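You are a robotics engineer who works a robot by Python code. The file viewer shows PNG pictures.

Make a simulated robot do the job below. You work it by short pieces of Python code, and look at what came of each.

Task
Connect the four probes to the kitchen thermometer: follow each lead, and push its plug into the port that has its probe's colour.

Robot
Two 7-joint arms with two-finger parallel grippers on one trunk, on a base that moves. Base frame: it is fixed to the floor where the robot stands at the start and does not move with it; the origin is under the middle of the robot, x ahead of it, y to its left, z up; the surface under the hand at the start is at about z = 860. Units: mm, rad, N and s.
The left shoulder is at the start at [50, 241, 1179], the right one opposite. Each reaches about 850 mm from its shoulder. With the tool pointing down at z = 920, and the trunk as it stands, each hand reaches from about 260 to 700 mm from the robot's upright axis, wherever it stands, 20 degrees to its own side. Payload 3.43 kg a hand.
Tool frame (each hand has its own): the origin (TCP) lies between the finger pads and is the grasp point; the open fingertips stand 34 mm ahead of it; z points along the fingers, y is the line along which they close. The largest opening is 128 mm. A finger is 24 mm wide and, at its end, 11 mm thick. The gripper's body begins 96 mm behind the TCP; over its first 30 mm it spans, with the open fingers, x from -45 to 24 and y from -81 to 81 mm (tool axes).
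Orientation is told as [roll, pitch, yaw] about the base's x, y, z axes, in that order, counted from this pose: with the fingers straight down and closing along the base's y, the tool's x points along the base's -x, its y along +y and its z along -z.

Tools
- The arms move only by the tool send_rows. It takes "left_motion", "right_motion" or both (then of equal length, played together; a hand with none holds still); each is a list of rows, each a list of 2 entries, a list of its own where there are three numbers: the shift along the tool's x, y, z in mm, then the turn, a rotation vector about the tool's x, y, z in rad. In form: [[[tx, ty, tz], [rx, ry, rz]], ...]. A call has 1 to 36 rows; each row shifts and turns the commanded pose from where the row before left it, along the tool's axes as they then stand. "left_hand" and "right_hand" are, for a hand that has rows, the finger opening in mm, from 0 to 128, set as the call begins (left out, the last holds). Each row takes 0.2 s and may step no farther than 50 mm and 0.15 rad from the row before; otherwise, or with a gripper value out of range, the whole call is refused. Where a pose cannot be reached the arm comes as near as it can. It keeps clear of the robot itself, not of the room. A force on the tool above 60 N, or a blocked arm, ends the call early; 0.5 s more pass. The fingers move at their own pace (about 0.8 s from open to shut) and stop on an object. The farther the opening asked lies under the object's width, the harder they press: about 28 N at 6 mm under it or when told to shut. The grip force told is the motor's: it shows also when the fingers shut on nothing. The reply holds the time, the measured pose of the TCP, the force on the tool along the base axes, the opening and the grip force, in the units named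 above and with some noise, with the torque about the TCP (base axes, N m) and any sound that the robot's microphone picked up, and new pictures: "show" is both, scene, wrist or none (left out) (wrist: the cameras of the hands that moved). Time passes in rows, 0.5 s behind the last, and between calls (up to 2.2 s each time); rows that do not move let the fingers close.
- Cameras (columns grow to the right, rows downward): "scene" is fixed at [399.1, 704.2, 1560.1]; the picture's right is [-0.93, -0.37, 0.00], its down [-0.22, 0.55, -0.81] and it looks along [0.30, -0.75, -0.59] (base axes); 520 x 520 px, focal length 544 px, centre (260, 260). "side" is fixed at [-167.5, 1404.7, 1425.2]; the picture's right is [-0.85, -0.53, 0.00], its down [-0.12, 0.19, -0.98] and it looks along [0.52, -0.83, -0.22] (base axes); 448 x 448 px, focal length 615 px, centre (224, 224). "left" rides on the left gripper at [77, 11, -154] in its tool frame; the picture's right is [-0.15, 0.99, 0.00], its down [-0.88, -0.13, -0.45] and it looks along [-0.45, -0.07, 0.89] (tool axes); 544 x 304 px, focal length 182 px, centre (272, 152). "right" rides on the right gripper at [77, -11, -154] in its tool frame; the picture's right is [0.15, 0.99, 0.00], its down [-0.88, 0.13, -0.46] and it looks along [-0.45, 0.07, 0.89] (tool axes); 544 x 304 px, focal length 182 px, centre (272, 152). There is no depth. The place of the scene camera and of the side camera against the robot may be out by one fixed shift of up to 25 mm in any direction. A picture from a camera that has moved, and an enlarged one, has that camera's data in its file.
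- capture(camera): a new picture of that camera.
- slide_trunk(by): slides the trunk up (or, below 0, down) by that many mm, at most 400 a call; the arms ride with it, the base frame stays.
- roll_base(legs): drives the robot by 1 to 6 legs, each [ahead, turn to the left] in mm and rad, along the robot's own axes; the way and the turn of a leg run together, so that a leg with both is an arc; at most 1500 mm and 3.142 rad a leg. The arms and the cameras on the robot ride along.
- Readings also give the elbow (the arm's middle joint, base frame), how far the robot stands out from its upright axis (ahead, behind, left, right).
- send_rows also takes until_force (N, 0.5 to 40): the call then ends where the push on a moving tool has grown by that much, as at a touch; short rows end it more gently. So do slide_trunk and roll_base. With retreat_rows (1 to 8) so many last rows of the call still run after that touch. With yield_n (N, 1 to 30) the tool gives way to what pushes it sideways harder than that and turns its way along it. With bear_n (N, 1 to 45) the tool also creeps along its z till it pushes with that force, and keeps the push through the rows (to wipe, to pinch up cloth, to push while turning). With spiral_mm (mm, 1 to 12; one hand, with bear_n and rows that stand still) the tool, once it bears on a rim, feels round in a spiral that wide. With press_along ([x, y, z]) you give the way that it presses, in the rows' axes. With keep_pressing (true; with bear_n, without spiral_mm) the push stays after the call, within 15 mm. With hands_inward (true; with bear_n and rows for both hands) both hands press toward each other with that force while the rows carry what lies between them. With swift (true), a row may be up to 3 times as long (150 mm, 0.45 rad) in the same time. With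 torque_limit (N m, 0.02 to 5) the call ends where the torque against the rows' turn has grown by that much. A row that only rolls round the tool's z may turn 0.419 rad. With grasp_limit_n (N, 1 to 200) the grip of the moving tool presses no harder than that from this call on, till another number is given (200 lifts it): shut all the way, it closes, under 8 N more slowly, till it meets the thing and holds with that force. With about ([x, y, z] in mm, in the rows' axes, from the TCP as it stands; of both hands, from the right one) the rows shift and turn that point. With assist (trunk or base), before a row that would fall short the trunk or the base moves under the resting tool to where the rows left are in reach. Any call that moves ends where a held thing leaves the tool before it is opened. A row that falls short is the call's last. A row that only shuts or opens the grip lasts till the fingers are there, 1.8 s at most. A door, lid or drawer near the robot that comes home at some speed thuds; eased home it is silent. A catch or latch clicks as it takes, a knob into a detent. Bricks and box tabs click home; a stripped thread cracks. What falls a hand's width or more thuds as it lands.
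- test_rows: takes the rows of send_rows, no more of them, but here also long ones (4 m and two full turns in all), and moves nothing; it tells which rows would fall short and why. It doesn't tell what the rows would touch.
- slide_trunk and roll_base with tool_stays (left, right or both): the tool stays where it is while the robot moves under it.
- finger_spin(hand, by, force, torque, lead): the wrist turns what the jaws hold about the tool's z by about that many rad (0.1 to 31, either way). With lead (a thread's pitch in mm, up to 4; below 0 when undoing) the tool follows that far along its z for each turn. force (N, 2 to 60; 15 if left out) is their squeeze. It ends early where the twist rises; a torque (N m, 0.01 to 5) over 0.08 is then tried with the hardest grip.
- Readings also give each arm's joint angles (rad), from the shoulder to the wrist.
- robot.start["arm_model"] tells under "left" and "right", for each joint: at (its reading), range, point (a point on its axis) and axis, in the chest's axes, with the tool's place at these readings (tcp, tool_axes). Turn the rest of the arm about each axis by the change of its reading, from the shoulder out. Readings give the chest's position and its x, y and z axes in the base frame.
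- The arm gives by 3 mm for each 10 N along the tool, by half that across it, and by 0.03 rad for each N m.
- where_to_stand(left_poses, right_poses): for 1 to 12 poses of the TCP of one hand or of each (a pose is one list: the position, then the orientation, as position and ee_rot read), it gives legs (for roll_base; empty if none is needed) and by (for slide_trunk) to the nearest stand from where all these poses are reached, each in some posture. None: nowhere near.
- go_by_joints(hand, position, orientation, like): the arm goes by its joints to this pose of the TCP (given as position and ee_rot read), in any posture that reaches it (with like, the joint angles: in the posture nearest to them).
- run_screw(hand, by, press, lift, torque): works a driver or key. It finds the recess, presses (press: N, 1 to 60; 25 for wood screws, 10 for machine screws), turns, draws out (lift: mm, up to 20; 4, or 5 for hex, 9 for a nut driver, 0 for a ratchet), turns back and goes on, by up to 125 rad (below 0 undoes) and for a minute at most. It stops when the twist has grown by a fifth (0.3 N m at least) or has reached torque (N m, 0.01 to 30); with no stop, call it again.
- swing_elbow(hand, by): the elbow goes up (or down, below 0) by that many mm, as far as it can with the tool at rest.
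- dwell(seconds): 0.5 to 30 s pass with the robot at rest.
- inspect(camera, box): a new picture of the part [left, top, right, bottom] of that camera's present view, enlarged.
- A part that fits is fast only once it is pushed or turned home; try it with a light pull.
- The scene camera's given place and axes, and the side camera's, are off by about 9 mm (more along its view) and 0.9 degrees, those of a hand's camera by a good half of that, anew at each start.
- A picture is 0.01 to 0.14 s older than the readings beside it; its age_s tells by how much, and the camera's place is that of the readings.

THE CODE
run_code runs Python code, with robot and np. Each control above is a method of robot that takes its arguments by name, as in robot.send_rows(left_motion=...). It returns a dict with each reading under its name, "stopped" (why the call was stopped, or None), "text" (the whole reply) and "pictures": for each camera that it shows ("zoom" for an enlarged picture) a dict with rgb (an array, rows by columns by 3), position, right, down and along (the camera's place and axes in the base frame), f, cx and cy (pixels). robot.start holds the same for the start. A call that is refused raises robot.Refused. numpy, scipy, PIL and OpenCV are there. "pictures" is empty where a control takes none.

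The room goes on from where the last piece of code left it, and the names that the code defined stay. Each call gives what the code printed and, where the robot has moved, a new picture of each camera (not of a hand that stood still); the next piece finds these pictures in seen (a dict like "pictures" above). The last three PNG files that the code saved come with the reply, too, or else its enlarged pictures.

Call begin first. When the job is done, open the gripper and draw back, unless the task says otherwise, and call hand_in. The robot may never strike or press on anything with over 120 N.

Request:
begin()

```text
The code runs in /workdir/runs/start0.
time: 0.0
left_position: [325.9, 181.1, 1230.1]
left_ee_rot: [-0.002, -0.001, 0.0]
left_contact_force: [-1.0, -0.6, 0.1]
left_wrist_torque: [-0.02, -0.03, -0.01]
left_gripper_width: 127.9
left_finger_force: 0.0
left_joint angles: [2.323, 0.749, -1.504, 1.834, 2.297, -1.941, 1.248]
left_elbow: [227.1, 436.7, 1342.9]
right_position: [410.9, -156.1, 1246.2]
right_ee_rot: [0.002, -0.002, -0.002]
right_contact_force: [0.8, -0.7, 0.4]
right_wrist_torque: [-0.01, -0.04, -0.02]
right_gripper_width: 128.0
right_finger_force: 0.1
right_joint angles: [2.211, 0.545, -1.484, 1.473, -1.023, 2.011, -2.061]
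right_elbow: [270.1, -384.4, 1343.4]
trunk travel left (down, up): [-350.0, 51.0]
robot x, y, heading: [-0.7, 0.6, 0.003]
stands out: [457.0, 280.0, 499.0, 449.0]
chest position: [0.3, -0.1, 1179.4]
chest axes: [[1.0, 0.0, 0.0], [0.0, 1.0, 0.0], [0.0, 0.0, 1.0]]
at 0 s; pictures: scene, right, left, side
```

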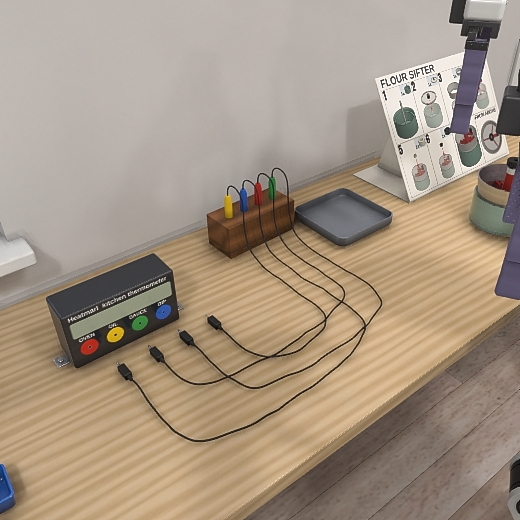

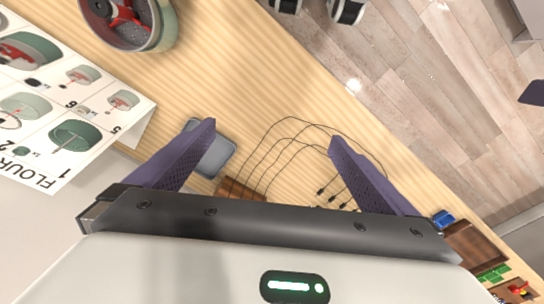

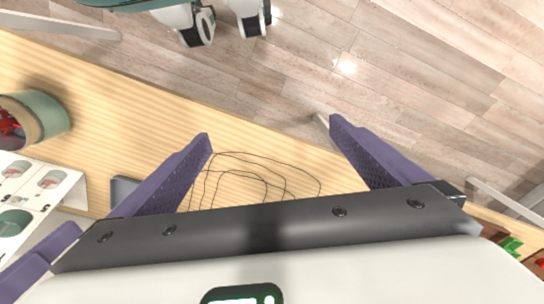

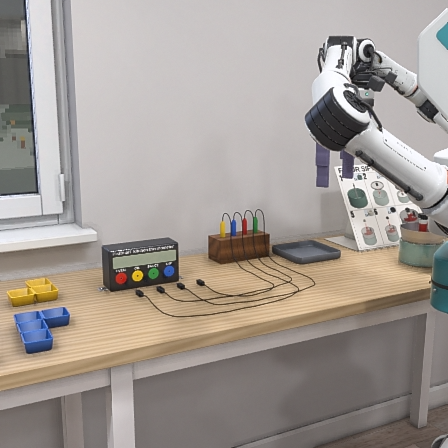

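```python
print(robot.start.keys())
for k,v in robot.start['pictures'].items():
    print(k,{a:b for a,b in v.items() if a!='rgb'})
print(robot.start['arm_model'])
from PIL import Image
def sv(r,name):
    Image.fromarray(r['pictures']['zoom']['rgb']).save(name)
r=robot.inspect(camera='scene',box=[30,230,230,430]); sv(r,'a.png'); print(r['text']); print(r['pictures']['zoom']['rgb'].shape)
r=robot.inspect(camera='scene',box=[190,150,400,360]); sv(r,'b.png')
r=robot.inspect(camera='scene',box=[210,260,390,440]); sv(r,'c.png')
```

```text
dict_keys(['stopped', 'text', 'time', 'left_position', 'left_ee_rot', 'left_contact_force', 'left_wrist_torque', 'left_gripper_width', 'left_finger_force', 'left_joint angles', 'left_elbow', 'right_position', 'right_ee_rot', 'right_contact_force', 'right_wrist_torque', 'right_gripper_width', 'right_finger_force', 'right_joint angles', 'right_elbow', 'trunk travel left (down, up)', 'robot x, y, heading', 'stands out', 'chest position', 'chest axes', 'pictures', 'arm_model'])
scene {'position': array([ 399.1,  704.2, 1560.1]), 'right': array([-0.9278, -0.3732,  0.    ]), 'down': array([-0.2204,  0.548 , -0.8069]), 'along': array([ 0.3011, -0.7486, -0.5907]), 'f': 543.6, 'cx': 260.0, 'cy': 260.0, 'age_s': 0.033}
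right {'position': array([ 332.5, -168.7, 1399.4]), 'right': array([-0.1455,  0.9894,  0.0023]), 'down': array([0.8805, 0.1285, 0.4565]), 'along': array([ 0.4512,  0.0685, -0.8897]), 'f': 181.6, 'cx': 272.0, 'cy': 152.0, 'age_s': 0.02}
left {'position': array([ 249.5,  190.8, 1383.8]), 'right': array([ 0.1464,  0.9892, -0.0028]), 'down': array([ 0.8805, -0.1291,  0.4561]), 'along': array([ 0.4508, -0.0692, -0.89  ]), 'f': 181.6, 'cx': 272.0, 'cy': 152.0, 'age_s': 0.042}
side {'position': array([-167.5, 1404.7, 1425.2]), 'right': array([-0.8476, -0.5306,  0.    ]), 'down': array([-0.1173,  0.1873, -0.9753]), 'along': array([ 0.5175, -0.8267, -0.221 ]), 'f': 615.4, 'cx': 224.0, 'cy': 224.0, 'age_s': 0.02}
{'left': {'at': [2.32338, 0.74857, -1.50465, 1.83452, 2.29685, -1.94098, 1.24791], 'range': [[-1.15192, 2.96706], [-0.40143, 2.56563], [-2.56563, 2.56563], [0.03491, 2.51327], [-2.86234, 2.86234], [-2.00713, 2.00713], [-3.00197, 3.00197]], 'point': [[50.0, 176.7, 0.0], [50.0, 241.1, 0.0], [99.7, 304.4, 46.6], [224.8, 437.5, 165.5], [265.9, 362.1, 212.8], [326.1, 181.9, 287.1], [326.1, 181.7, 232.1]], 'axis': [[0.0, -1.0, 0.0], [-0.6835, 0.0, 0.7299], [-0.5348, -0.6806, -0.5008], [0.7149, -0.0485, -0.6976], [-0.2956, 0.8832, -0.3642], [-0.9485, -0.3167, 0.0017], [0.0008, 0.003, 1.0]], 'slides': [False, False, False, False, False, False, False], 'tcp': [326.0, 181.2, 51.1], 'tool_axes': [[-1.0, 0.0006, 0.0008], [0.0006, 1.0, -0.003], [-0.0008, -0.003, -1.0]]}, 'right': {'at': [2.21168, 0.54472, -1.48353, 1.47236, -1.02259, 2.00992, -2.06211], 'range': [[-1.15192, 2.96706], [-0.40143, 2.56563], [-2.56563, 2.56563], [0.03491, 2.51327], [-2.86234, 2.86234], [-2.00713, 2.00713], [-3.00197, 3.00197]], 'point': [[50.0, -176.8, 0.0], [50.0, -241.2, 0.0], [113.8, -289.3, 47.6], [269.8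, -384.7, 166.1], [323.7, -320.2, 216.5], [410.9, -157.6, 303.6], [411.0, -157.5, 248.6]], 'axis': [[0.0, -1.0, 0.0], [0.5978, 0.0, -0.8016], [0.6856, -0.5182, 0.5113], [-0.6318, -0.0746, 0.7716], [0.4273, 0.797, 0.4269], [-0.8812, 0.4727, -0.0004], [0.0013, 0.0015, -1.0]], 'slides': [False, False, False, False, False, False, False], 'tcp': [411.2, -157.3, 67.6], 'tool_axes': [[-1.0, 0.001, -0.0013], [0.001, 1.0, 0.0015], [0.0013, 0.0015, -1.0]]}}
2.60 times; it has an f, cx and cy of its own
(520, 520, 3)
at 0 s; pictures: a.png, b.png, c.png
```

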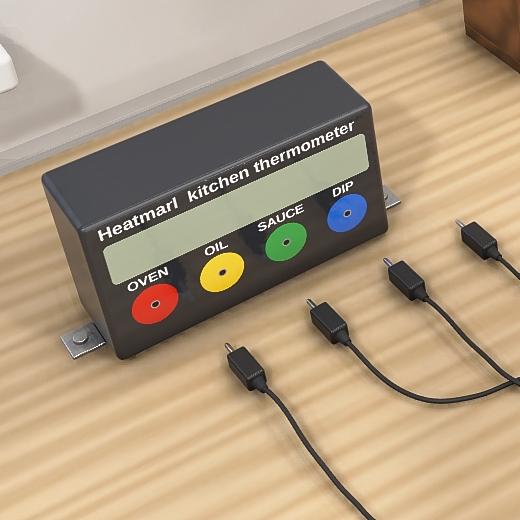

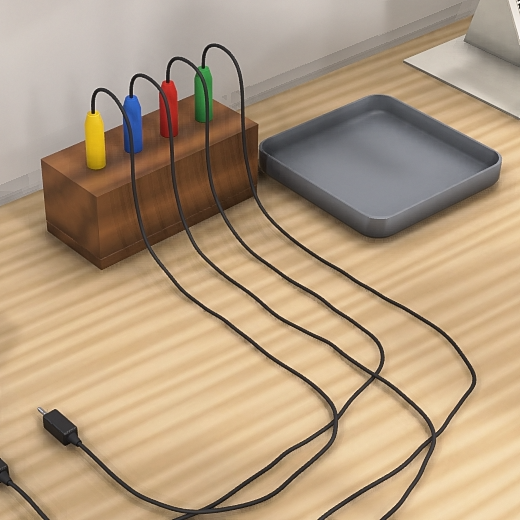

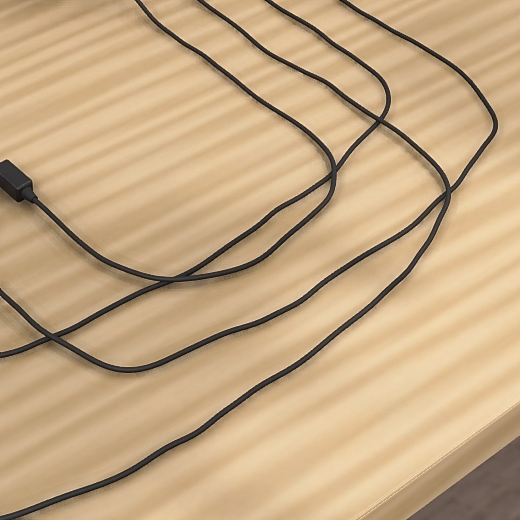

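```python
r=robot.inspect(camera='scene',box=[305,280,385,360]); sv(r,'a.png')
r=robot.inspect(camera='scene',box=[210,320,300,410]); sv(r,'b.png')
r=robot.inspect(camera='scene',box=[210,160,310,260]); sv(r,'c.png')
```

```text
at 0 s; pictures: a.png, b.png, c.png
```

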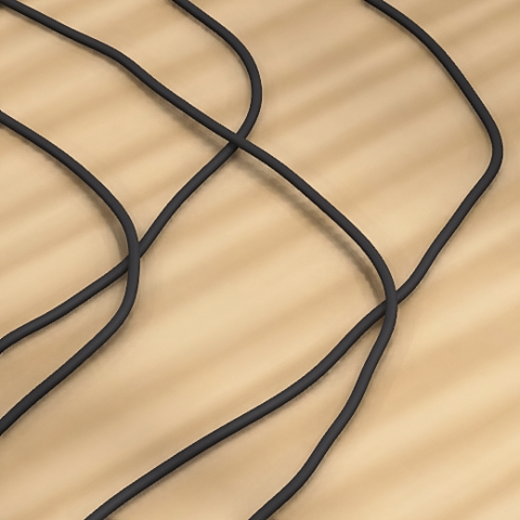

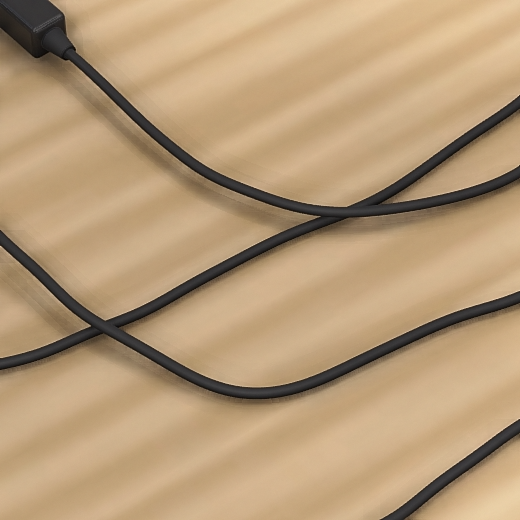

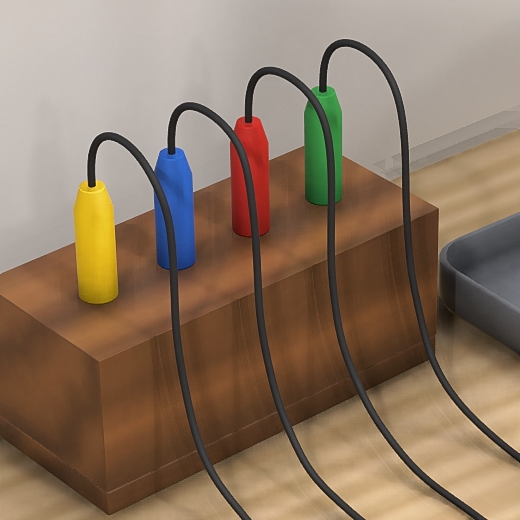

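```python
S=robot.start['pictures']
def ray(c,u,v):
    d=np.array(c['along'])+np.array(c['right'])*(u-c['cx'])/c['f']+np.array(c['down'])*(v-c['cy'])/c['f']
    return np.array(c['position'],float),d/np.linalg.norm(d)
def onz(c,u,v,z):
    o,d=ray(c,u,v); return o+d*(z-o[2])/d[2]
def tri(*rs):
    A=np.zeros((3,3));b=np.zeros(3)
    for o,d in rs:
        M=np.eye(3)-np.outer(d,d);A+=M;b+=M@o
    p=np.linalg.solve(A,b)
    return p,[float(np.linalg.norm(np.cross(p-o,d))) for o,d in rs]
def proj(c,p):
    q=np.array(p)-np.array(c['position']); z=q@c['along']
    return np.array([c['cx']+c['f']*(q@c['right'])/z,c['cy']+c['f']*(q@c['down'])/z])
np.set_printoptions(precision=3,suppress=True,linewidth=150)
zs=robot.inspect(camera='scene',box=[30,230,230,430])['pictures']['zoom']
zd=robot.inspect(camera='side',box=[90,210,220,340]); sv(zd,'a.png'); zd=zd['pictures']['zoom']
print(zd['rgb'].shape)
for n,(u,v) in dict(edge1=(245,519),edge2=(500,325),wall1=(0,303),wall2=(380,155),p1=(125,371),p2=(156,353),p3=(186,338),p4=(214,322),thl=(77,368),thr=(179,320),blockc=(231,259),blockr=(294,228),outer=(382,303),outer2=(200,441)).items():
    print(n,onz(S['scene'],u,v,860))
```

```text
(448, 448, 3)
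edge1 [558.261 361.595 860.   ]
edge2 [ 261.686 -159.578  860.   ]
wall1 [1177.174  140.771  860.   ]
wall2 [ 622.665 -804.113  860.   ]
p1 [849.956 200.049 860.   ]
p2 [822.667 143.687 860.   ]
p3 [791.302  90.627 860.   ]
p4 [762.592  33.031 860.   ]
thl [930.134 224.96  860.   ]
thr [826.539  52.771 860.   ]
blockc [ 816.157 -162.82   860.   ]
blockr [ 729.101 -332.289  860.   ]
outer [ 479.793 -139.745  860.   ]
outer2 [668.038 276.546 860.   ]
at 0 s; pictures: a.png
```

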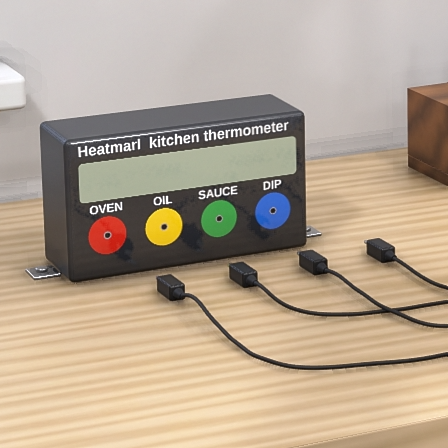

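```python
r=robot.inspect(camera='left',box=[100,0,400,168]); sv(r,'a.png')
r=robot.inspect(camera='right',box=[244,0,544,168]); sv(r,'b.png')
r=robot.inspect(camera='side',box=[248,248,448,448]); sv(r,'c.png')
for n,(u,v) in dict(w1=(198,25),w2=(254,15)).items(): print(n,onz(S['left'],u,v,80))
print(onz(S['left'],320,117,0), onz(S['left'],120,35,0))
zs_pts=dict(red=(155,304),yel=(222,272),grn=(286,242),blu=(347,213),tl=(66,213),tr=(369,102))
zd_pts=dict(red=(107,235),yel=(164,227),grn=(219,218),blu=(273,210))
for k in zd_pts: print(k,tri(ray(zs,*zs_pts[k]),ray(zd,*zd_pts[k])))
```

```text
w1 [   7.027 -221.557   80.   ]
w2 [  8.603 116.982  80.   ]
[701.691 497.841   0.   ] [ -30.443 -762.555    0.   ]
red (array([893.147, 223.414, 922.927]), [1.4674911459159894, 1.4674911459163351])
yel (array([870.655, 182.921, 922.364]), [1.1305092087584605, 1.130509208758543])
grn (array([846.767, 144.294, 923.505]), [1.0870626231551963, 1.087062623155362])
blu (array([823.902, 104.187, 923.413]), [0.9431139061815712, 0.9431139061819218])
at 0 s; pictures: a.png, b.png, c.png
```

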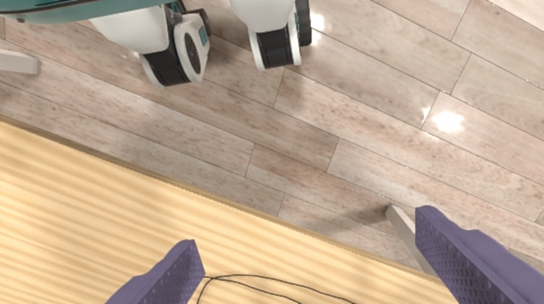

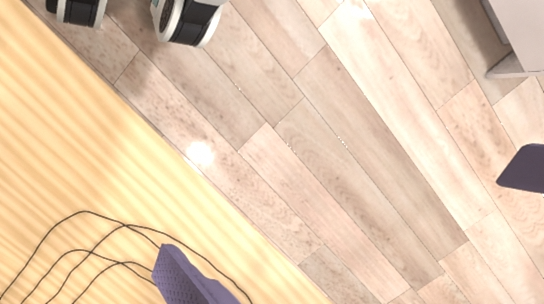

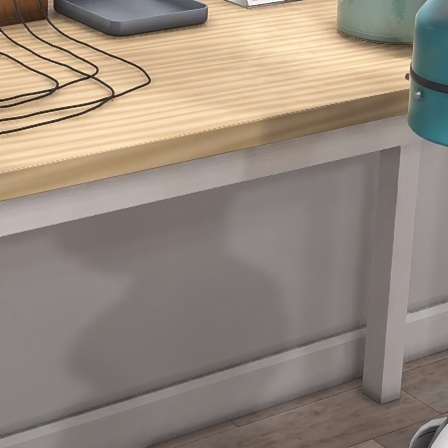

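```python
r=robot.roll_base(legs=[[0,np.radians(60)],[370,0],[0,np.radians(-90)]])
print(r['text'])
```

```text
time: 8.9
left_position: [557.5, 318.4, 1229.0]
left_ee_rot: [-0.005, 0.002, -0.527]
left_contact_force: [-0.4, 1.0, 0.1]
left_wrist_torque: [-0.02, -0.01, 0.03]
left_gripper_width: 127.9
left_finger_force: 0.0
left_joint angles: [2.321, 0.749, -1.503, 1.834, 2.295, -1.941, 1.248]
left_elbow: [599.6, 590.9, 1344.5]
right_position: [459.7, -15.9, 1247.4]
right_ee_rot: [0.002, -0.002, -0.528]
right_contact_force: [-0.5, 0.9, 0.5]
right_wrist_torque: [0.03, 0.0, -0.01]
right_gripper_width: 128.0
right_finger_force: 0.1
right_joint angles: [2.211, 0.546, -1.482, 1.473, -1.023, 2.011, -2.061]
right_elbow: [223.1, -141.7, 1343.3]
trunk travel left (down, up): [-350.0, 51.0]
robot x, y, heading: [186.3, 324.9, -0.527]
stands out: [457.0, 280.0, 499.0, 450.0]
chest position: [183.3, 326.6, 1178.9]
chest axes: [[0.8644, -0.5028, 0.0], [0.5028, 0.8644, -0.0002], [0.0001, 0.0001, 1.0]]
at 9 s; pictures: scene, right, left, side
```

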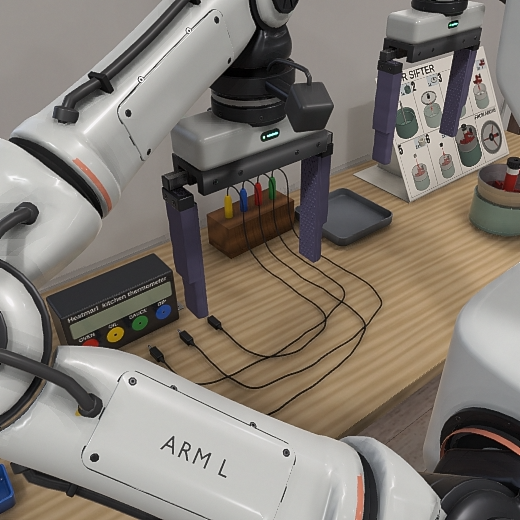

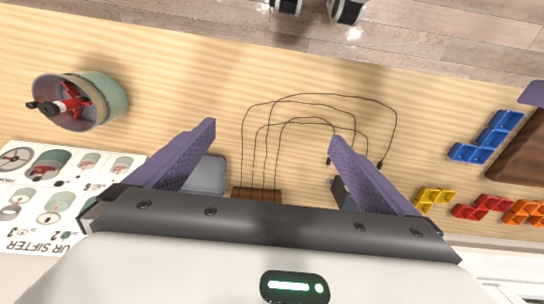

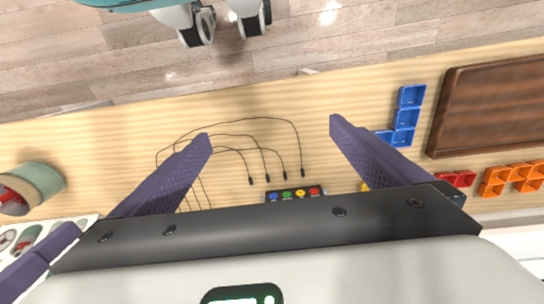

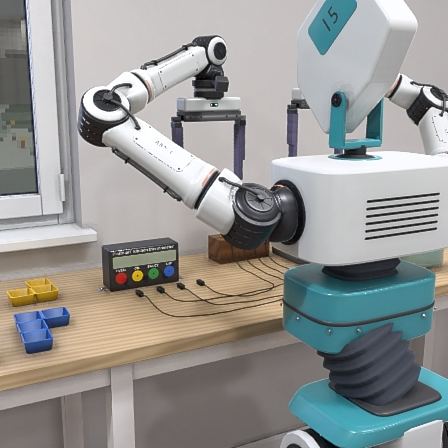

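```python
from scipy.spatial.transform import Rotation as Rot
R0=np.diag([-1.,1,-1])
YAW=np.radians(-30.1)
def Rz(a): return Rot.from_euler('z',a).as_matrix()
def Ry(a): return Rot.from_euler('y',a).as_matrix()
def Rx(a): return Rot.from_euler('x',a).as_matrix()
T=Rz(YAW)   # table frame -> base
def B(p): return T@np.array(p,float)
def Tt(p): return T.T@np.array(p,float)
def Rof(e): return Rot.from_euler('xyz',e).as_matrix()@R0
def eul(R): return Rot.from_matrix(R@R0).as_euler('xyz')
def Rt(tilt=0,yaw=0,roll=0):  # tilt>0: fingers point forward (deg), in table frame
    return T@Rz(np.radians(yaw))@Ry(-np.radians(tilt))@Rx(np.radians(roll))@R0
last=r
def pose(h,r=None):
    r=r or last
    return np.array(r[h+'_position'],float),Rof(r[h+'_ee_rot'])
def mkrows(p0,Ra,p1,Rb,step=30,astep=0.1,n=None):
    rv=Rot.from_matrix(Ra.T@Rb).as_rotvec()
    n=n or max(1,int(np.ceil(max(np.linalg.norm(p1-p0)/step,np.linalg.norm(rv)/astep))))
    rows=[];R=Ra.copy()
    for i in range(n):
        rows.append([(R.T@((p1-p0)/n)).tolist(),(rv/n).tolist()])
        R=R@Rot.from_rotvec(rv/n).as_matrix()
    return rows
Z=[[0,0,0],[0,0,0]]
def rep(h,r=None):
    r=r or last
    p,R=pose(h,r)
    e=np.degrees(Rot.from_matrix(T.T@R@R0).as_euler('xyz'))
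    print(h,'t=%.1f'%r['time'],'P',Tt(p).round(1),'rpy',e.round(2),'F',Tt(r[h+'_contact_force']).round(1),'M',Tt(r[h+'_wrist_torque']).round(2),'w',r[h+'_gripper_width'],'g',r[h+'_finger_force'],'stop',r['stopped'])
def send(h,rows,hand=None,**kw):
    global last
    a={h+'_motion':rows}
    if hand is not None:a[h+'_hand']=hand
    last=robot.send_rows(**a,**kw); rep(h); return last
def go(h,pt,R=None,hand=None,step=30,astep=0.1,pad=0,**kw):
    p0,Ra=pose(h); R=Ra if R is None else R
    return send(h,mkrows(p0,Ra,B(pt),R,step,astep)+[Z]*pad,hand,**kw)
def test(h,pt,R):
    p0,Ra=pose(h)
    return robot.test_rows(**{h+'_motion':mkrows(p0,Ra,B(pt),R,40,0.14)})['text']
rep('left');rep('right'); print(Tt([186.3,324.9,0]))
for k in zd_pts: print(k,Tt(tri(ray(zs,*zs_pts[k]),ray(zd,*zd_pts[k]))[0]))
for tilt in (0,10,20):
    for pt in ([660,640,930],[660,500,930],[600,400,895]):
        print(tilt,pt,test('left',pt,Rt(tilt)))
```

```text
left t=8.9 P [ 322.6  555.1 1229. ] rpy [-0.29  0.11 -0.09] F [-0.8  0.7  0.1] M [-0.01 -0.02  0.03] w 127.9 g 0.0 stop None
right t=8.9 P [ 405.7  216.8 1247.4] rpy [ 0.11 -0.11 -0.15] F [-0.9  0.5  0.5] M [ 0.03  0.02 -0.01] w 128.0 g 0.1 stop None
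[ -1.763 374.519   0.   ]
red [660.663 641.21  922.927]
yel [661.512 594.897 922.364]
grn [660.217 549.499 923.505]
blu [660.549 503.333 923.413]
0 [660, 640, 930] every row is in reach
0 [660, 500, 930] left hand would fall short: row 12 (row 12: the arm is stretched; short by 17.0 mm and 0.0 rad; no clear posture reaches the last pose from here; it does with the base 100.0 mm ahead and 0.0 to the left; it does with the tool turned by [-0.14, -0.227, 0.0] rad about the base axes; with assist the robot looks for a place from which the rows are in reach)
0 [600, 400, 895] every row is in reach
10 [660, 640, 930] every row is in reach
10 [660, 500, 930] every row is in reach
10 [600, 400, 895] every row is in reach
20 [660, 640, 930] every row is in reach
20 [660, 500, 930] every row is in reach
20 [600, 400, 895] every row is in reach
at 9 s; pictures: scene, side
```

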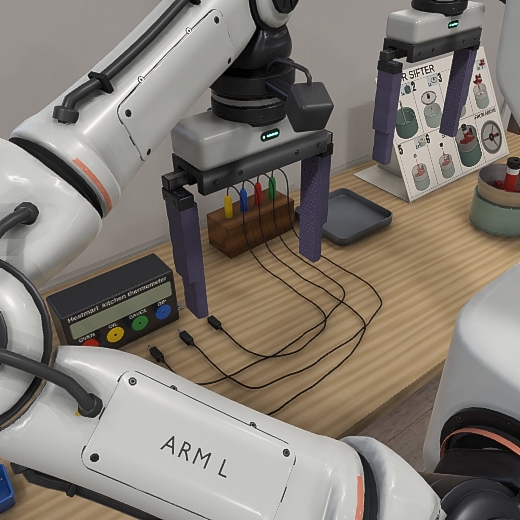

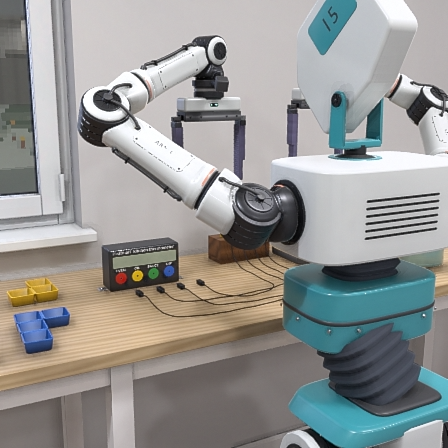

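```python
last=robot.roll_base(legs=[[70,0]]); rep('left'); print(last['robot x, y, heading'], Tt(last['chest position']))
go('left',[540,560,1060],Rt(0),hand=100,pad=2)
print(last['left_elbow'],last['left_joint angles'])
views=[]
def zoom(cam,box,name=None):
    z=robot.inspect(camera=cam,box=[int(b) for b in box])['pictures']['zoom']
    if name: Image.fromarray(z['rgb']).save(name)
    return z
v1=zoom('left',[190,100,370,260],'a.png')
```

```text
left t=10.3 P [ 391.2  554.9 1230. ] rpy [-0.29  0.23 -0.09] F [ 0.3  0.2 -0.4] M [-0.02  0.03 -0.01] w 127.9 g 0.0 stop None
[244.9, 290.4, -0.527] [  65.216  374.624 1177.9  ]
left t=12.4 P [ 541.6  561.6 1060.8] rpy [ 0.06 -0.17  0.02] F [-0.9 -0.3 -0.4] M [-0.01  0.    0.05] w 99.8 g 0.1 stop None
[699.6, 508.1, 1277.2] [1.984, 0.672, -1.772, 1.644, 1.892, -1.609, 0.944]
at 12 s; pictures: scene, right, left, side, a.png
```

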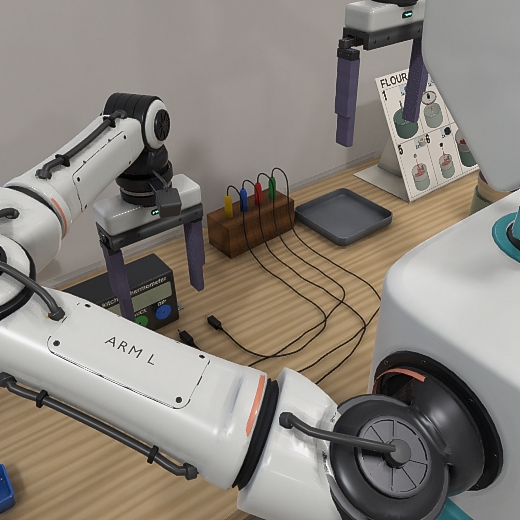

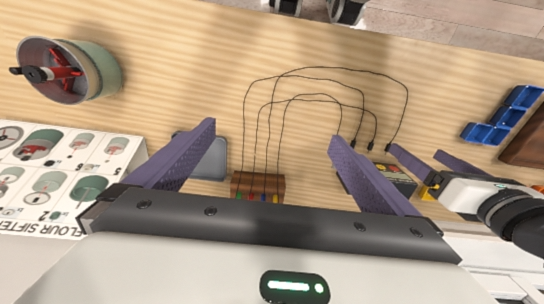

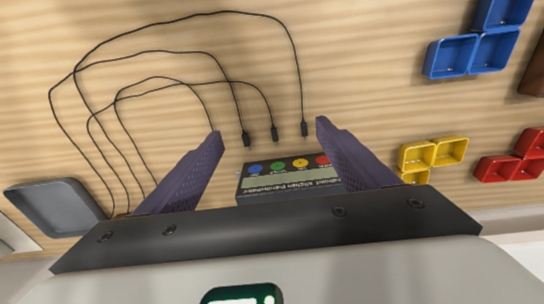

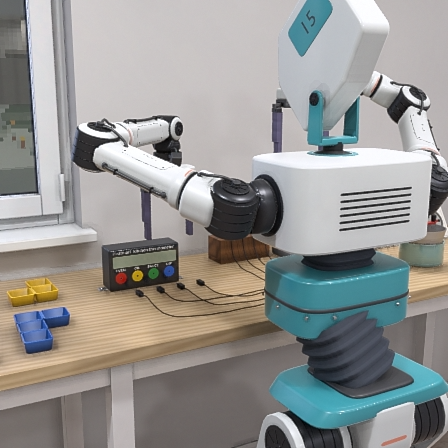

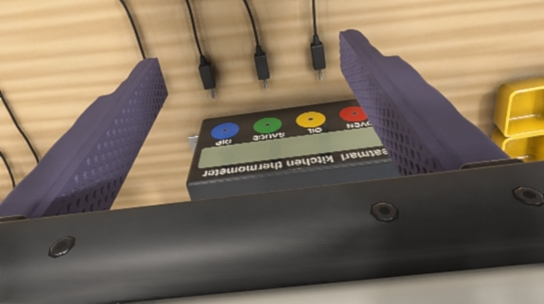

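```python
import cv2
PORT0={k:tri(ray(zs,*zs_pts[k]),ray(zd,*zd_pts[k]))[0]-[0,0,20] for k in zd_pts}
def cam(h):
    global last
    r=robot.capture(camera=h); return r
def look(h,P,half=45,name=None,c=None):
    c=c or robot.capture(camera=h)['pictures'][h]
    u,v=proj(c,P); H,W=c['rgb'].shape[:2]
    hx=half; hy=half*H/W
    x0=int(round(np.clip(u-hx,0,W-2*hx))); y0=int(round(np.clip(v-hy,0,H-2*hy)))
    return zoom(h,[x0,y0,x0+2*hx,y0+round(2*hy)],name)
r=robot.capture(camera='left'); print(r.keys())
ctr=np.mean(list(PORT0.values()),0)
views=[]
for pt,R in [([560,570,1040],Rt(0)),([540,640,1040],Rt(15,-20)),([540,500,1040],Rt(15,20)),([560,570,1020],Rt(25))]:
    go('left',pt,R,hand=128,pad=3)
    z=look('left',ctr-[0,0,10],half=75)
    views.append((pose('left'),z))
Image.fromarray(np.vstack([np.hstack([v[1]['rgb'][:300,:540] for v in views[:2]]),np.hstack([v[1]['rgb'][:300,:540] for v in views[2:]])])).save('a.png')
print([v[1]['rgb'].shape for v in views])
```

```text
dict_keys(['stopped', 'text', 'taken', 'pictures'])
left t=13.3 P [ 559.4  570.  1039.6] rpy [ 0.06 -0.17 -0.21] F [-0.1  0.8  0. ] M [-0.01 -0.01 -0.03] w 128.1 g 0.0 stop None
left t=14.9 P [ 539.7  638.1 1040.9] rpy [  0.23 -14.84 -19.8 ] F [-0.4  0.6 -0.6] M [-0.02 -0.01  0.02] w 128.1 g 0.0 stop None
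left t=17.0 P [ 540.1  502.4 1039.2] rpy [  0.   -14.9   20.02] F [ 0.1 -0.   0.2] M [-0.03 -0.01 -0.03] w 128.1 g 0.1 stop None
left t=18.6 P [ 560.2  570.1 1019.3] rpy [ -0.29 -24.87   0.02] F [-0.2 -0.8 -0.5] M [-0.01  0.02  0.01] w 128.1 g 0.0 stop None
[(304, 544, 3), (304, 544, 3), (304, 544, 3), (304, 544, 3)]
at 19 s; pictures: scene, left, side, a.png
```

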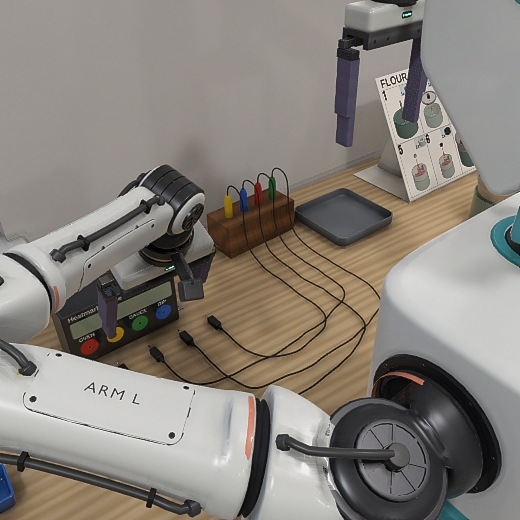

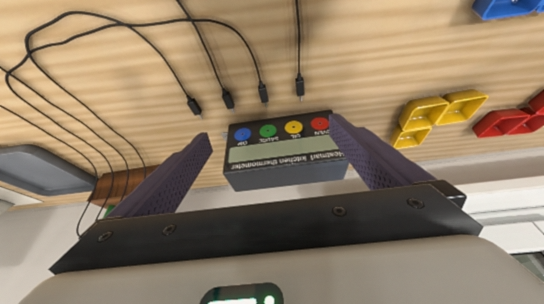

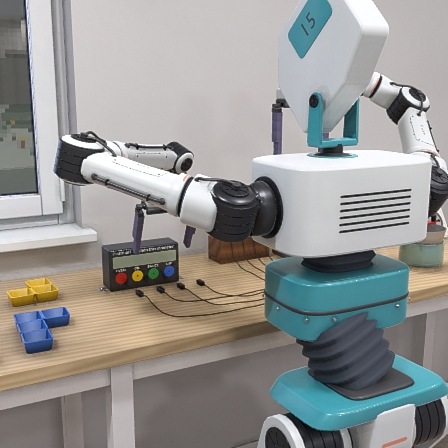

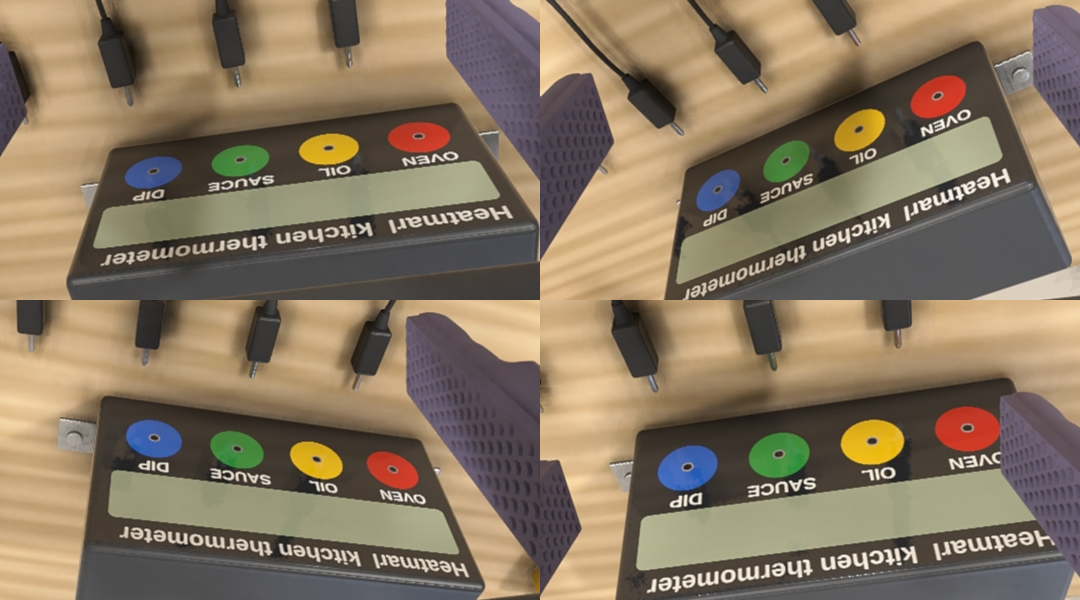

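```python
from scipy import ndimage as ni
def cmask(rgb,k):
    hsv=cv2.cvtColor(np.ascontiguousarray(rgb),cv2.COLOR_RGB2HSV).astype(int); h,s,v=hsv[...,0],hsv[...,1],hsv[...,2]
    if k=='red': return ((h<7)|(h>172))&(s>140)&(v>80)
    if k=='yel': return (h>18)&(h<34)&(s>160)&(v>120)
    if k=='grn': return (h>45)&(h<80)&(s>80)&(v>60)
    if k=='blu': return (h>100)&(h<122)&(s>100)&(v>80)
def findport(z,k):
    m=cmask(z['rgb'],k); lab,n=ni.label(m); best=None
    for i in range(1,n+1):
        c=lab==i
        if c.sum()<300: continue
        f=ni.binary_fill_holes(c); hl,hn=ni.label(f&~c)
        if hn==0: continue
        sz=[(hl==j).sum() for j in range(1,hn+1)]; j=int(np.argmax(sz))+1
        if sz[j-1]<12: continue
        y,x=ni.center_of_mass(hl==j); Y,X=ni.center_of_mass(f)
        if best is None or c.sum()>best[0]: best=(c.sum(),(x+.5,y+.5),(X+.5,Y+.5))
    return None if best is None else best[1]
obs=[{k:findport(z,k) for k in PORT0} for _,z in views]
for o in obs: print({k:np.round(v,1) if v else None for k,v in o.items()})
for k in PORT0:
    p,e=tri(*[ray(z,*o[k]) for (_,z),o in zip(views,obs) if o[k]]); print(k,Tt(p),np.round(e,2))
for (p,R),z in views: print(R.T@(z['position']-p),R.T@z['right'],R.T@z['along'],z['f'],z['cx'],z['cy'])
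```

```text
{'red': array([418.8, 136.1]), 'yel': array([328.8, 148.2]), 'grn': array([240.2, 159.9]), 'blu': array([153.5, 171.2])}
{'red': array([397.6,  95.8]), 'yel': array([319. , 129.4]), 'grn': array([245.8, 160.7]), 'blu': array([177.9, 189.5])}
{'red': array([392.9, 169.4]), 'yel': array([316.9, 159.5]), 'grn': array([237. , 148.7]), 'blu': array([154.6, 137.9])}
{'red': array([427.5, 128. ]), 'yel': array([332.4, 141.1]), 'grn': array([238.9, 154.3]), 'blu': array([147.6, 167. ])}
red [663.867 649.133 889.418] [1.67 1.84 1.19 1.02]
yel [663.802 601.644 889.667] [1.45 1.78 1.08 1.05]
grn [663.975 553.976 889.575] [1.26 1.7  0.95 1.01]
blu [663.8   506.612 889.833] [1.02 1.58 0.89 0.89]
[  75.941   10.975 -154.618] [-0.146  0.989 -0.001] [-0.451 -0.066  0.89 ] 657.1 239.4 115.8
[  76.281   11.588 -152.168] [-0.148  0.989  0.001] [-0.452 -0.069  0.89 ] 657.1 286.5 144.8
[  77.377    9.581 -152.725] [-0.146  0.989  0.002] [-0.451 -0.069  0.89 ] 657.1 199.6 152.0
[  76.443   10.405 -153.637] [-0.146  0.989  0.001] [-0.453 -0.067  0.889] 657.1 253.9 231.6
at 19 s; pictures: none, as the robot has not moved
```

```python
for i in range(5):
    c=robot.capture(camera='left')['pictures']['left']; print(Tt(c['position']),c['along'],c['age_s'])
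for i in range(4):
    last=robot.dwell(seconds=0.5); rep('left'); print(last['chest position'],last['robot x, y, heading'])
    z=look('left',ctr-[0,0,10],half=75); print('   ',Tt(z['position']),z['along'],np.round(findport(z,'yel'),2),z['cx'],z['cy'])
```

```text
[ 426.273  581.263 1126.5  ] [ 0.643 -0.455 -0.616] 0.031
[ 426.273  581.263 1126.5  ] [ 0.643 -0.455 -0.616] 0.031
[ 426.273  581.263 1126.5  ] [ 0.643 -0.455 -0.616] 0.031
[ 426.273  581.263 1126.5  ] [ 0.643 -0.455 -0.616] 0.031
[ 426.273  581.263 1126.5  ] [ 0.643 -0.455 -0.616] 0.031
left t=19.1 P [ 560.3  570.  1019.4] rpy [ -0.29 -24.87   0.02] F [ 0.7  0.  -1. ] M [-0.04  0.02 -0.03] w 128.1 g 0.1 stop None
[244.3, 290.9, 1175.4] [245.3, 290.2, -0.527]
    [ 426.287  581.04  1126.7  ] [ 0.643 -0.455 -0.616] [332.4  141.06] 253.9 231.6
left t=19.6 P [ 560.3  570.  1019.4] rpy [ -0.29 -24.87   0.02] F [ 0.2 -0.1  0.2] M [-0.01  0.01  0.  ] w 128.1 g 0.1 stop None
[244.3, 290.9, 1175.4] [245.3, 290.2, -0.527]
    [ 426.287  581.04  1126.7  ] [ 0.643 -0.455 -0.616] [332.4  141.06] 253.9 231.6
left t=20.1 P [ 560.3  570.  1019.5] rpy [ -0.29 -24.87   0.02] F [0.5 0.7 0. ] M [-0.    0.02  0.01] w 128.1 g 0.0 stop None
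[244.3, 290.9, 1175.4] [245.3, 290.2, -0.527]
    [ 426.287  581.04  1126.7  ] [ 0.643 -0.455 -0.616] [332.44 141.02] 253.9 231.6
left t=20.6 P [ 560.3  570.  1019.4] rpy [ -0.29 -24.87   0.02] F [ 1.2  0.8 -0.4] M [ 0.03 -0.02 -0.01] w 128.1 g 0.0 stop None
[244.3, 290.9, 1175.4] [245.3, 290.2, -0.527]
    [ 426.287  581.04  1126.7  ] [ 0.643 -0.455 -0.616] [332.4  141.06] 253.9 231.6
at 21 s; pictures: scene, side, 053_zoom.png, 056_zoom.png, 059_zoom.png
```

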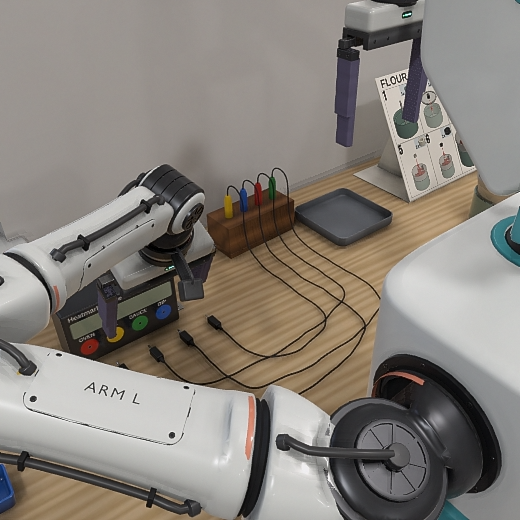

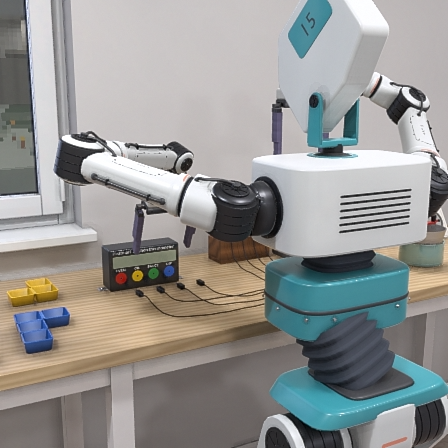

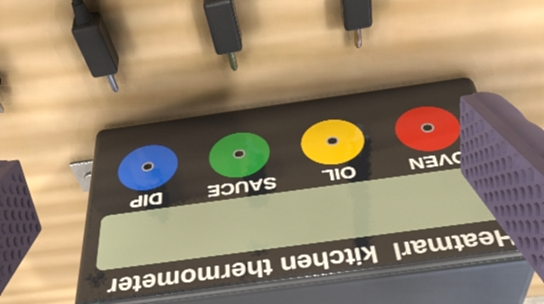

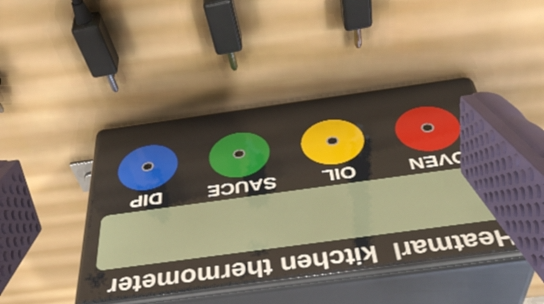

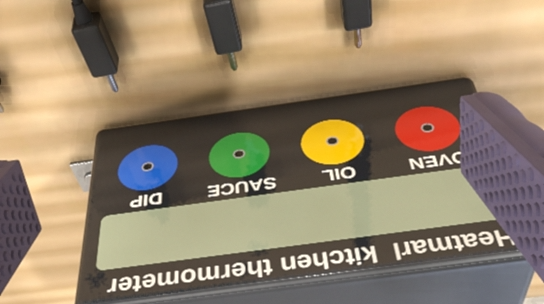

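```python
for pt,R in [([560,600,1040],Rt(0,-40)),([520,680,1050],Rt(10,-35,-10)),([590,570,1050],Rt(-10,0)),([560,520,1040],Rt(0,35)),([500,480,1030],Rt(25,25,10)),([480,570,960],Rt(35)),([540,570,950],Rt(10)),([540,520,950],Rt(0)),([540,630,950],Rt(0))]:
    go('left',pt,R,hand=128,pad=3)
    z=look('left',B([664,578,890]),half=85)
    views.append((pose('left'),z))
obs=[{k:findport(z,k) for k in PORT0} for _,z in views]
print([sum(v is not None for v in o.values()) for o in obs])
from scipy.optimize import least_squares
NOM={'left':np.array([77,11,-154.]),'right':np.array([77,-11,-154.])}
def fix(z,par,pR=None,h='left'):
    Rc=np.column_stack([z['right'],z['down'],z['along']]); U,_,Vt=np.linalg.svd(Rc); Rc=U@Vt
    pos=np.array(z['position'],float) if pR is None else pR[0]+pR[1]@NOM[h]
    Rn=Rc@Rot.from_rotvec(par[3:6]).as_matrix()
    c=dict(z); c.update(position=pos+Rc@par[:3],right=Rn[:,0],down=Rn[:,1],along=Rn[:,2])
    return c
KS=['red','yel','grn','blu']
def res(x,usetcp):
    out=[]
    for (pR,z),o in zip(views,obs):
        c=fix(z,x[:6],pR if usetcp else None)
        for i,k in enumerate(KS):
            if o[k]:
                P=B(x[6+3*i:9+3*i]); out+=list((proj(c,P)-o[k])*np.linalg.norm(P-c['position'])/c['f'])
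    return np.r_[out,x[:3]/4*0.3,x[3:6]/0.009*0.3]
for u in (0,1):
    x0=np.r_[np.zeros(6),[664,649,890,664,602,890,664,554,890,664,507,890]]
    s=least_squares(res,x0,args=(u,)); print(u,s.x[:6],s.x[6:].reshape(4,3),np.sqrt(np.mean(s.fun[:-6]**2)))
```

```text
left t=23.1 P [ 559.8  598.  1041. ] rpy [  0.    -0.17 -40.32] F [-0.6  0.2  0.4] M [-0.01  0.   -0.02] w 128.1 g 0.0 stop None
left t=24.7 P [ 518.3  680.  1051.6] rpy [ -9.8   -9.91 -34.87] F [-0.3  0.1  0.6] M [-0.01  0.   -0.01] w 128.1 g 0.1 stop None
left t=26.9 P [ 589.9  568.  1048.6] rpy [ 0.11  9.85 -0.04] F [-0.5 -0.3 -0.2] M [ 0.01  0.04 -0.02] w 128.1 g 0.1 stop None
left t=29.0 P [ 561.5  521.2 1040.4] rpy [-0.17  0.   35.2 ] F [ 0.1 -0.6 -0.3] M [ 0.01 -0.   -0.01] w 128.1 g 0.0 stop None
left t=30.7 P [ 498.3  481.4 1030.7] rpy [ 10.2  -25.04  24.89] F [-0.8 -0.4  0.1] M [ 0.03 -0.01  0.03] w 128.1 g 0.0 stop None
left t=32.7 P [479.6 570.3 958.1] rpy [ -0.11 -35.07   0.25] F [-0.1 -0.3 -0.8] M [-0.   -0.01 -0.01] w 128.1 g 0.0 stop None
left t=34.3 P [542.7 568.1 951. ] rpy [-0.11 -9.45 -0.09] F [-0.2 -0.6  0. ] M [ 0.02 -0.01  0.03] w 128.1 g 0.0 stop None
left t=35.4 P [539.6 520.  949. ] rpy [ 0.17 -0.34  0.02] F [-0.3  0.2  0. ] M [-0.01  0.    0.01] w 128.1 g 0.2 stop None
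left t=36.9 P [538.9 630.2 951.8] rpy [-0.29 -0.23  0.02] F [ 0.5  0.1 -0.1] M [ 0.02  0.01 -0.02] w 128.1 g 0.1 stop None
[4, 4, 4, 4, 3, 4, 3, 4, 4, 4, 4, 0, 0]
0 [34.189 21.665 66.138  0.048 -0.115  0.035] [[667.477 630.252 895.327]
 [628.793 602.66  945.531]
 [659.718 555.14  899.769]
 [658.489 517.22  899.422]] 11.630557605758035
1 [34.408 16.871 66.141  0.029 -0.113  0.021] [[665.451 631.024 897.128]
 [627.026 603.574 945.939]
 [658.851 556.092 901.833]
 [657.994 518.376 901.883]] 11.573783584492292
at 37 s; pictures: scene, left, side, 081_zoom.png, 084_zoom.png, 087_zoom.png
```

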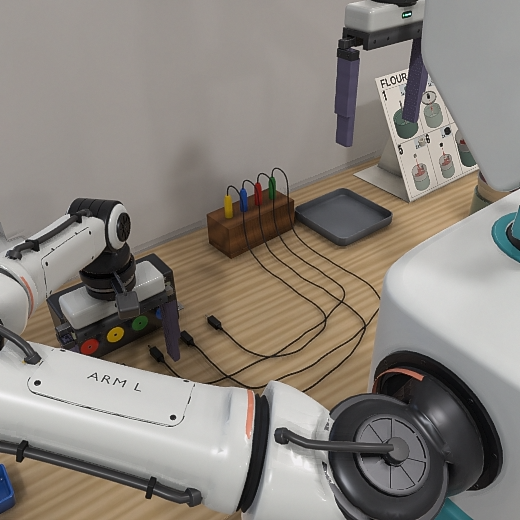

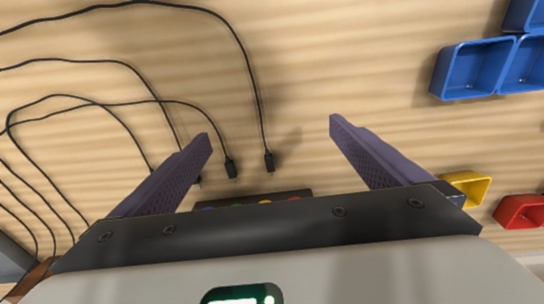

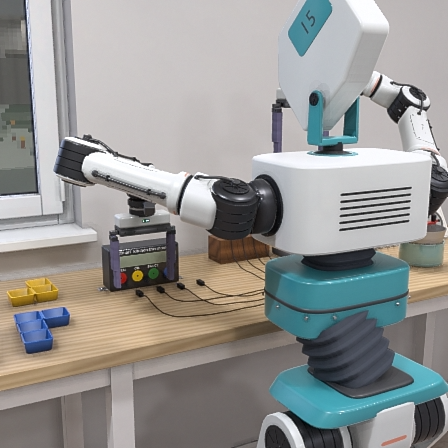

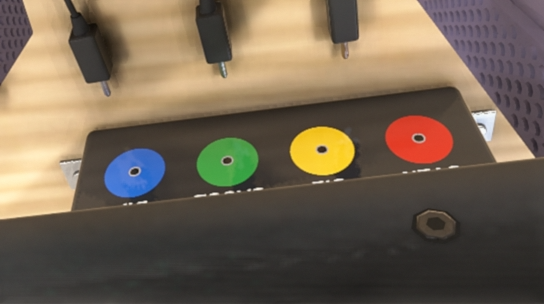

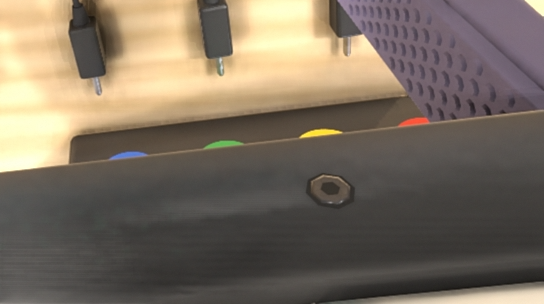

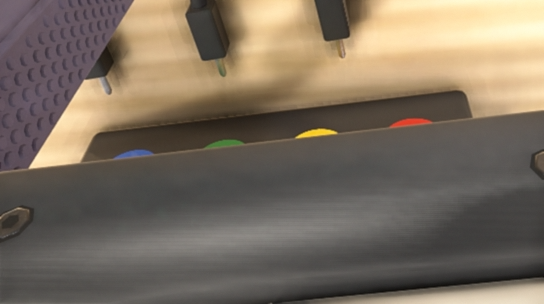

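```python
P0={k:B(v) for k,v in zip(KS,[[664,649,890],[664,602,890],[664,554,890],[664,507,890]])}
for i,((pR,z),o) in enumerate(zip(views,obs)):
    e={k:(np.round(np.array(o[k])-proj(z,P0[k]),1) if o[k] else None) for k in KS}
    print(i,e,(pR[1].T@(z['position']-pR[0])).round(1))
    for k in KS:
        if o[k] and np.linalg.norm(e[k])>25:o[k]=None
for u in (0,1):
    s=least_squares(res,x0,args=(u,)); print(u,s.x[:6],s.x[6:].reshape(4,3),np.sqrt(np.mean(s.fun[:-6]**2)))
    if u==0: CALL=s.x[:6].copy(); PORT={k:s.x[6+3*i:9+3*i].copy() for i,k in enumerate(KS)}
```

```text
0 {'red': array([2.9, 0.8]), 'yel': array([1.5, 1.1]), 'grn': array([1.7, 1.2]), 'blu': array([0.4, 1.2])} [  75.9   11.  -154.6]
1 {'red': array([-3.3, -2.1]), 'yel': array([-3.7, -1.5]), 'grn': array([-2.8, -1.6]), 'blu': array([-3.1, -1.4])} [  76.3   11.6 -152.2]
2 {'red': array([-1.8,  0.2]), 'yel': array([-2. ,  0.5]), 'grn': array([-1.3,  0.6]), 'blu': array([-1.4,  0.8])} [  77.4    9.6 -152.7]
3 {'red': array([ 1.7, -2.3]), 'yel': array([ 0.7, -2.1]), 'grn': array([ 1.4, -1.8]), 'blu': array([ 0.4, -1.5])} [  76.4   10.4 -153.6]
4 {'red': None, 'yel': array([ 0.8, -4.9]), 'grn': array([ 1.4, -5.2]), 'blu': array([ 0.3, -4. ])} [  76.3   11.7 -153.6]
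5 {'red': array([-0.8,  0.1]), 'yel': array([-1.4,  0.5]), 'grn': array([-0.7,  0.2]), 'blu': array([-1.1,  0.7])} [  74.8   12.9 -154.1]
6 {'red': array([ 1.7, -1.9]), 'yel': array([ 0.4, -1.6]), 'grn': None, 'blu': array([-0.6, -1.4])} [  75.9   10.8 -155.3]
7 {'red': array([-2.7,  2.2]), 'yel': array([-3.3,  2.2]), 'grn': array([-2.8,  3. ]), 'blu': array([-3.7,  2.9])} [  75.8   10.8 -153.4]
8 {'red': array([0.3, 0.3]), 'yel': array([211.6,  28.3]), 'grn': array([1.7, 0.8]), 'blu': array([1.7, 0.9])} [  75.9   10.9 -152.7]
9 {'red': array([-0. ,  2.8]), 'yel': array([-0.4,  2.9]), 'grn': array([1. , 2.7]), 'blu': array([0.6, 3.1])} [  74.8   10.6 -152.2]
10 {'red': array([4.5, 1.9]), 'yel': array([3. , 2.2]), 'grn': array([3.5, 2.4]), 'blu': array([1.8, 2.6])} [  77.5   12.  -152.6]
11 {'red': None, 'yel': None, 'grn': None, 'blu': None} [  76.4   10.9 -154.5]
12 {'red': None, 'yel': None, 'grn': None, 'blu': None} [  76.    11.5 -152.3]
0 [-0.534  4.255  7.104  0.003  0.012  0.001] [[664.295 650.05  895.019]
 [664.672 603.755 894.668]
 [664.522 557.745 894.711]
 [664.654 511.731 894.583]] 0.614839666298814
1 [ 0.125  0.452  7.9   -0.01   0.013 -0.01 ] [[662.095 650.857 896.212]
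 [662.832 604.846 896.183]
 [663.5   558.94  896.291]
 [663.932 513.15  896.549]] 0.5762283414458884
at 37 s; pictures: none, as the robot has not moved
```

```python
pv=[]
for lat in (610,550,490,430):
    go('left',[610,lat-5,960],Rt(0),hand=70,pad=3)
    c=fix(robot.capture(camera='left')['pictures']['left'],CALL)
    z=look('left',B([600,lat,866]),half=45,c=c); pv.append((pose('left'),z))
Image.fromarray(np.vstack([np.hstack([v[1]['rgb'][:300,:540] for v in pv[:2]]),np.hstack([v[1]['rgb'][:300,:540] for v in pv[2:]])])).save('a.png')
def ortho(c,zp,x0,x1,y0,y1,s=8):
    # top view in table frame: up=ahead, left=left
    xs=x1-(np.arange(int((x1-x0)*s))+.5)/s; ys=y1-(np.arange(int((y1-y0)*s))+.5)/s
    X,Y=np.meshgrid(xs,ys,indexing='ij'); P=np.stack([X,Y,np.full_like(X,zp)],-1)@T.T-c['position']
    d=P@c['along']; u=c['cx']+c['f']*(P@c['right'])/d-.5; v=c['cy']+c['f']*(P@c['down'])/d-.5
    return cv2.remap(np.ascontiguousarray(c['rgb']),u.astype('f4'),v.astype('f4'),cv2.INTER_CUBIC)
```

```text
left t=38.2 P [610.2 604.  958.8] rpy [ 0.17  0.63 -0.04] F [ 0.5 -0.1  0.4] M [ 0.01 -0.04 -0.02] w 69.7 g 0.0 stop None
left t=39.3 P [609.6 544.4 958.4] rpy [-0.06 -0.46  0.02] F [-0.2  0.1 -0.3] M [ 0.    0.   -0.03] w 69.7 g 0.0 stop None
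left t=40.4 P [610.9 486.6 960.3] rpy [-0.06  0.34  0.02] F [1.7 0.1 0.5] M [0.02 0.   0.  ] w 69.7 g 0.2 stop None
left t=41.7 P [610.1 425.4 959.4] rpy [ 0.06 -0.46  0.02] F [ 0.3 -0.3 -0.4] M [-0.01  0.   -0.01] w 69.7 g 0.1 stop None
at 42 s; pictures: scene, left, side, a.png
```

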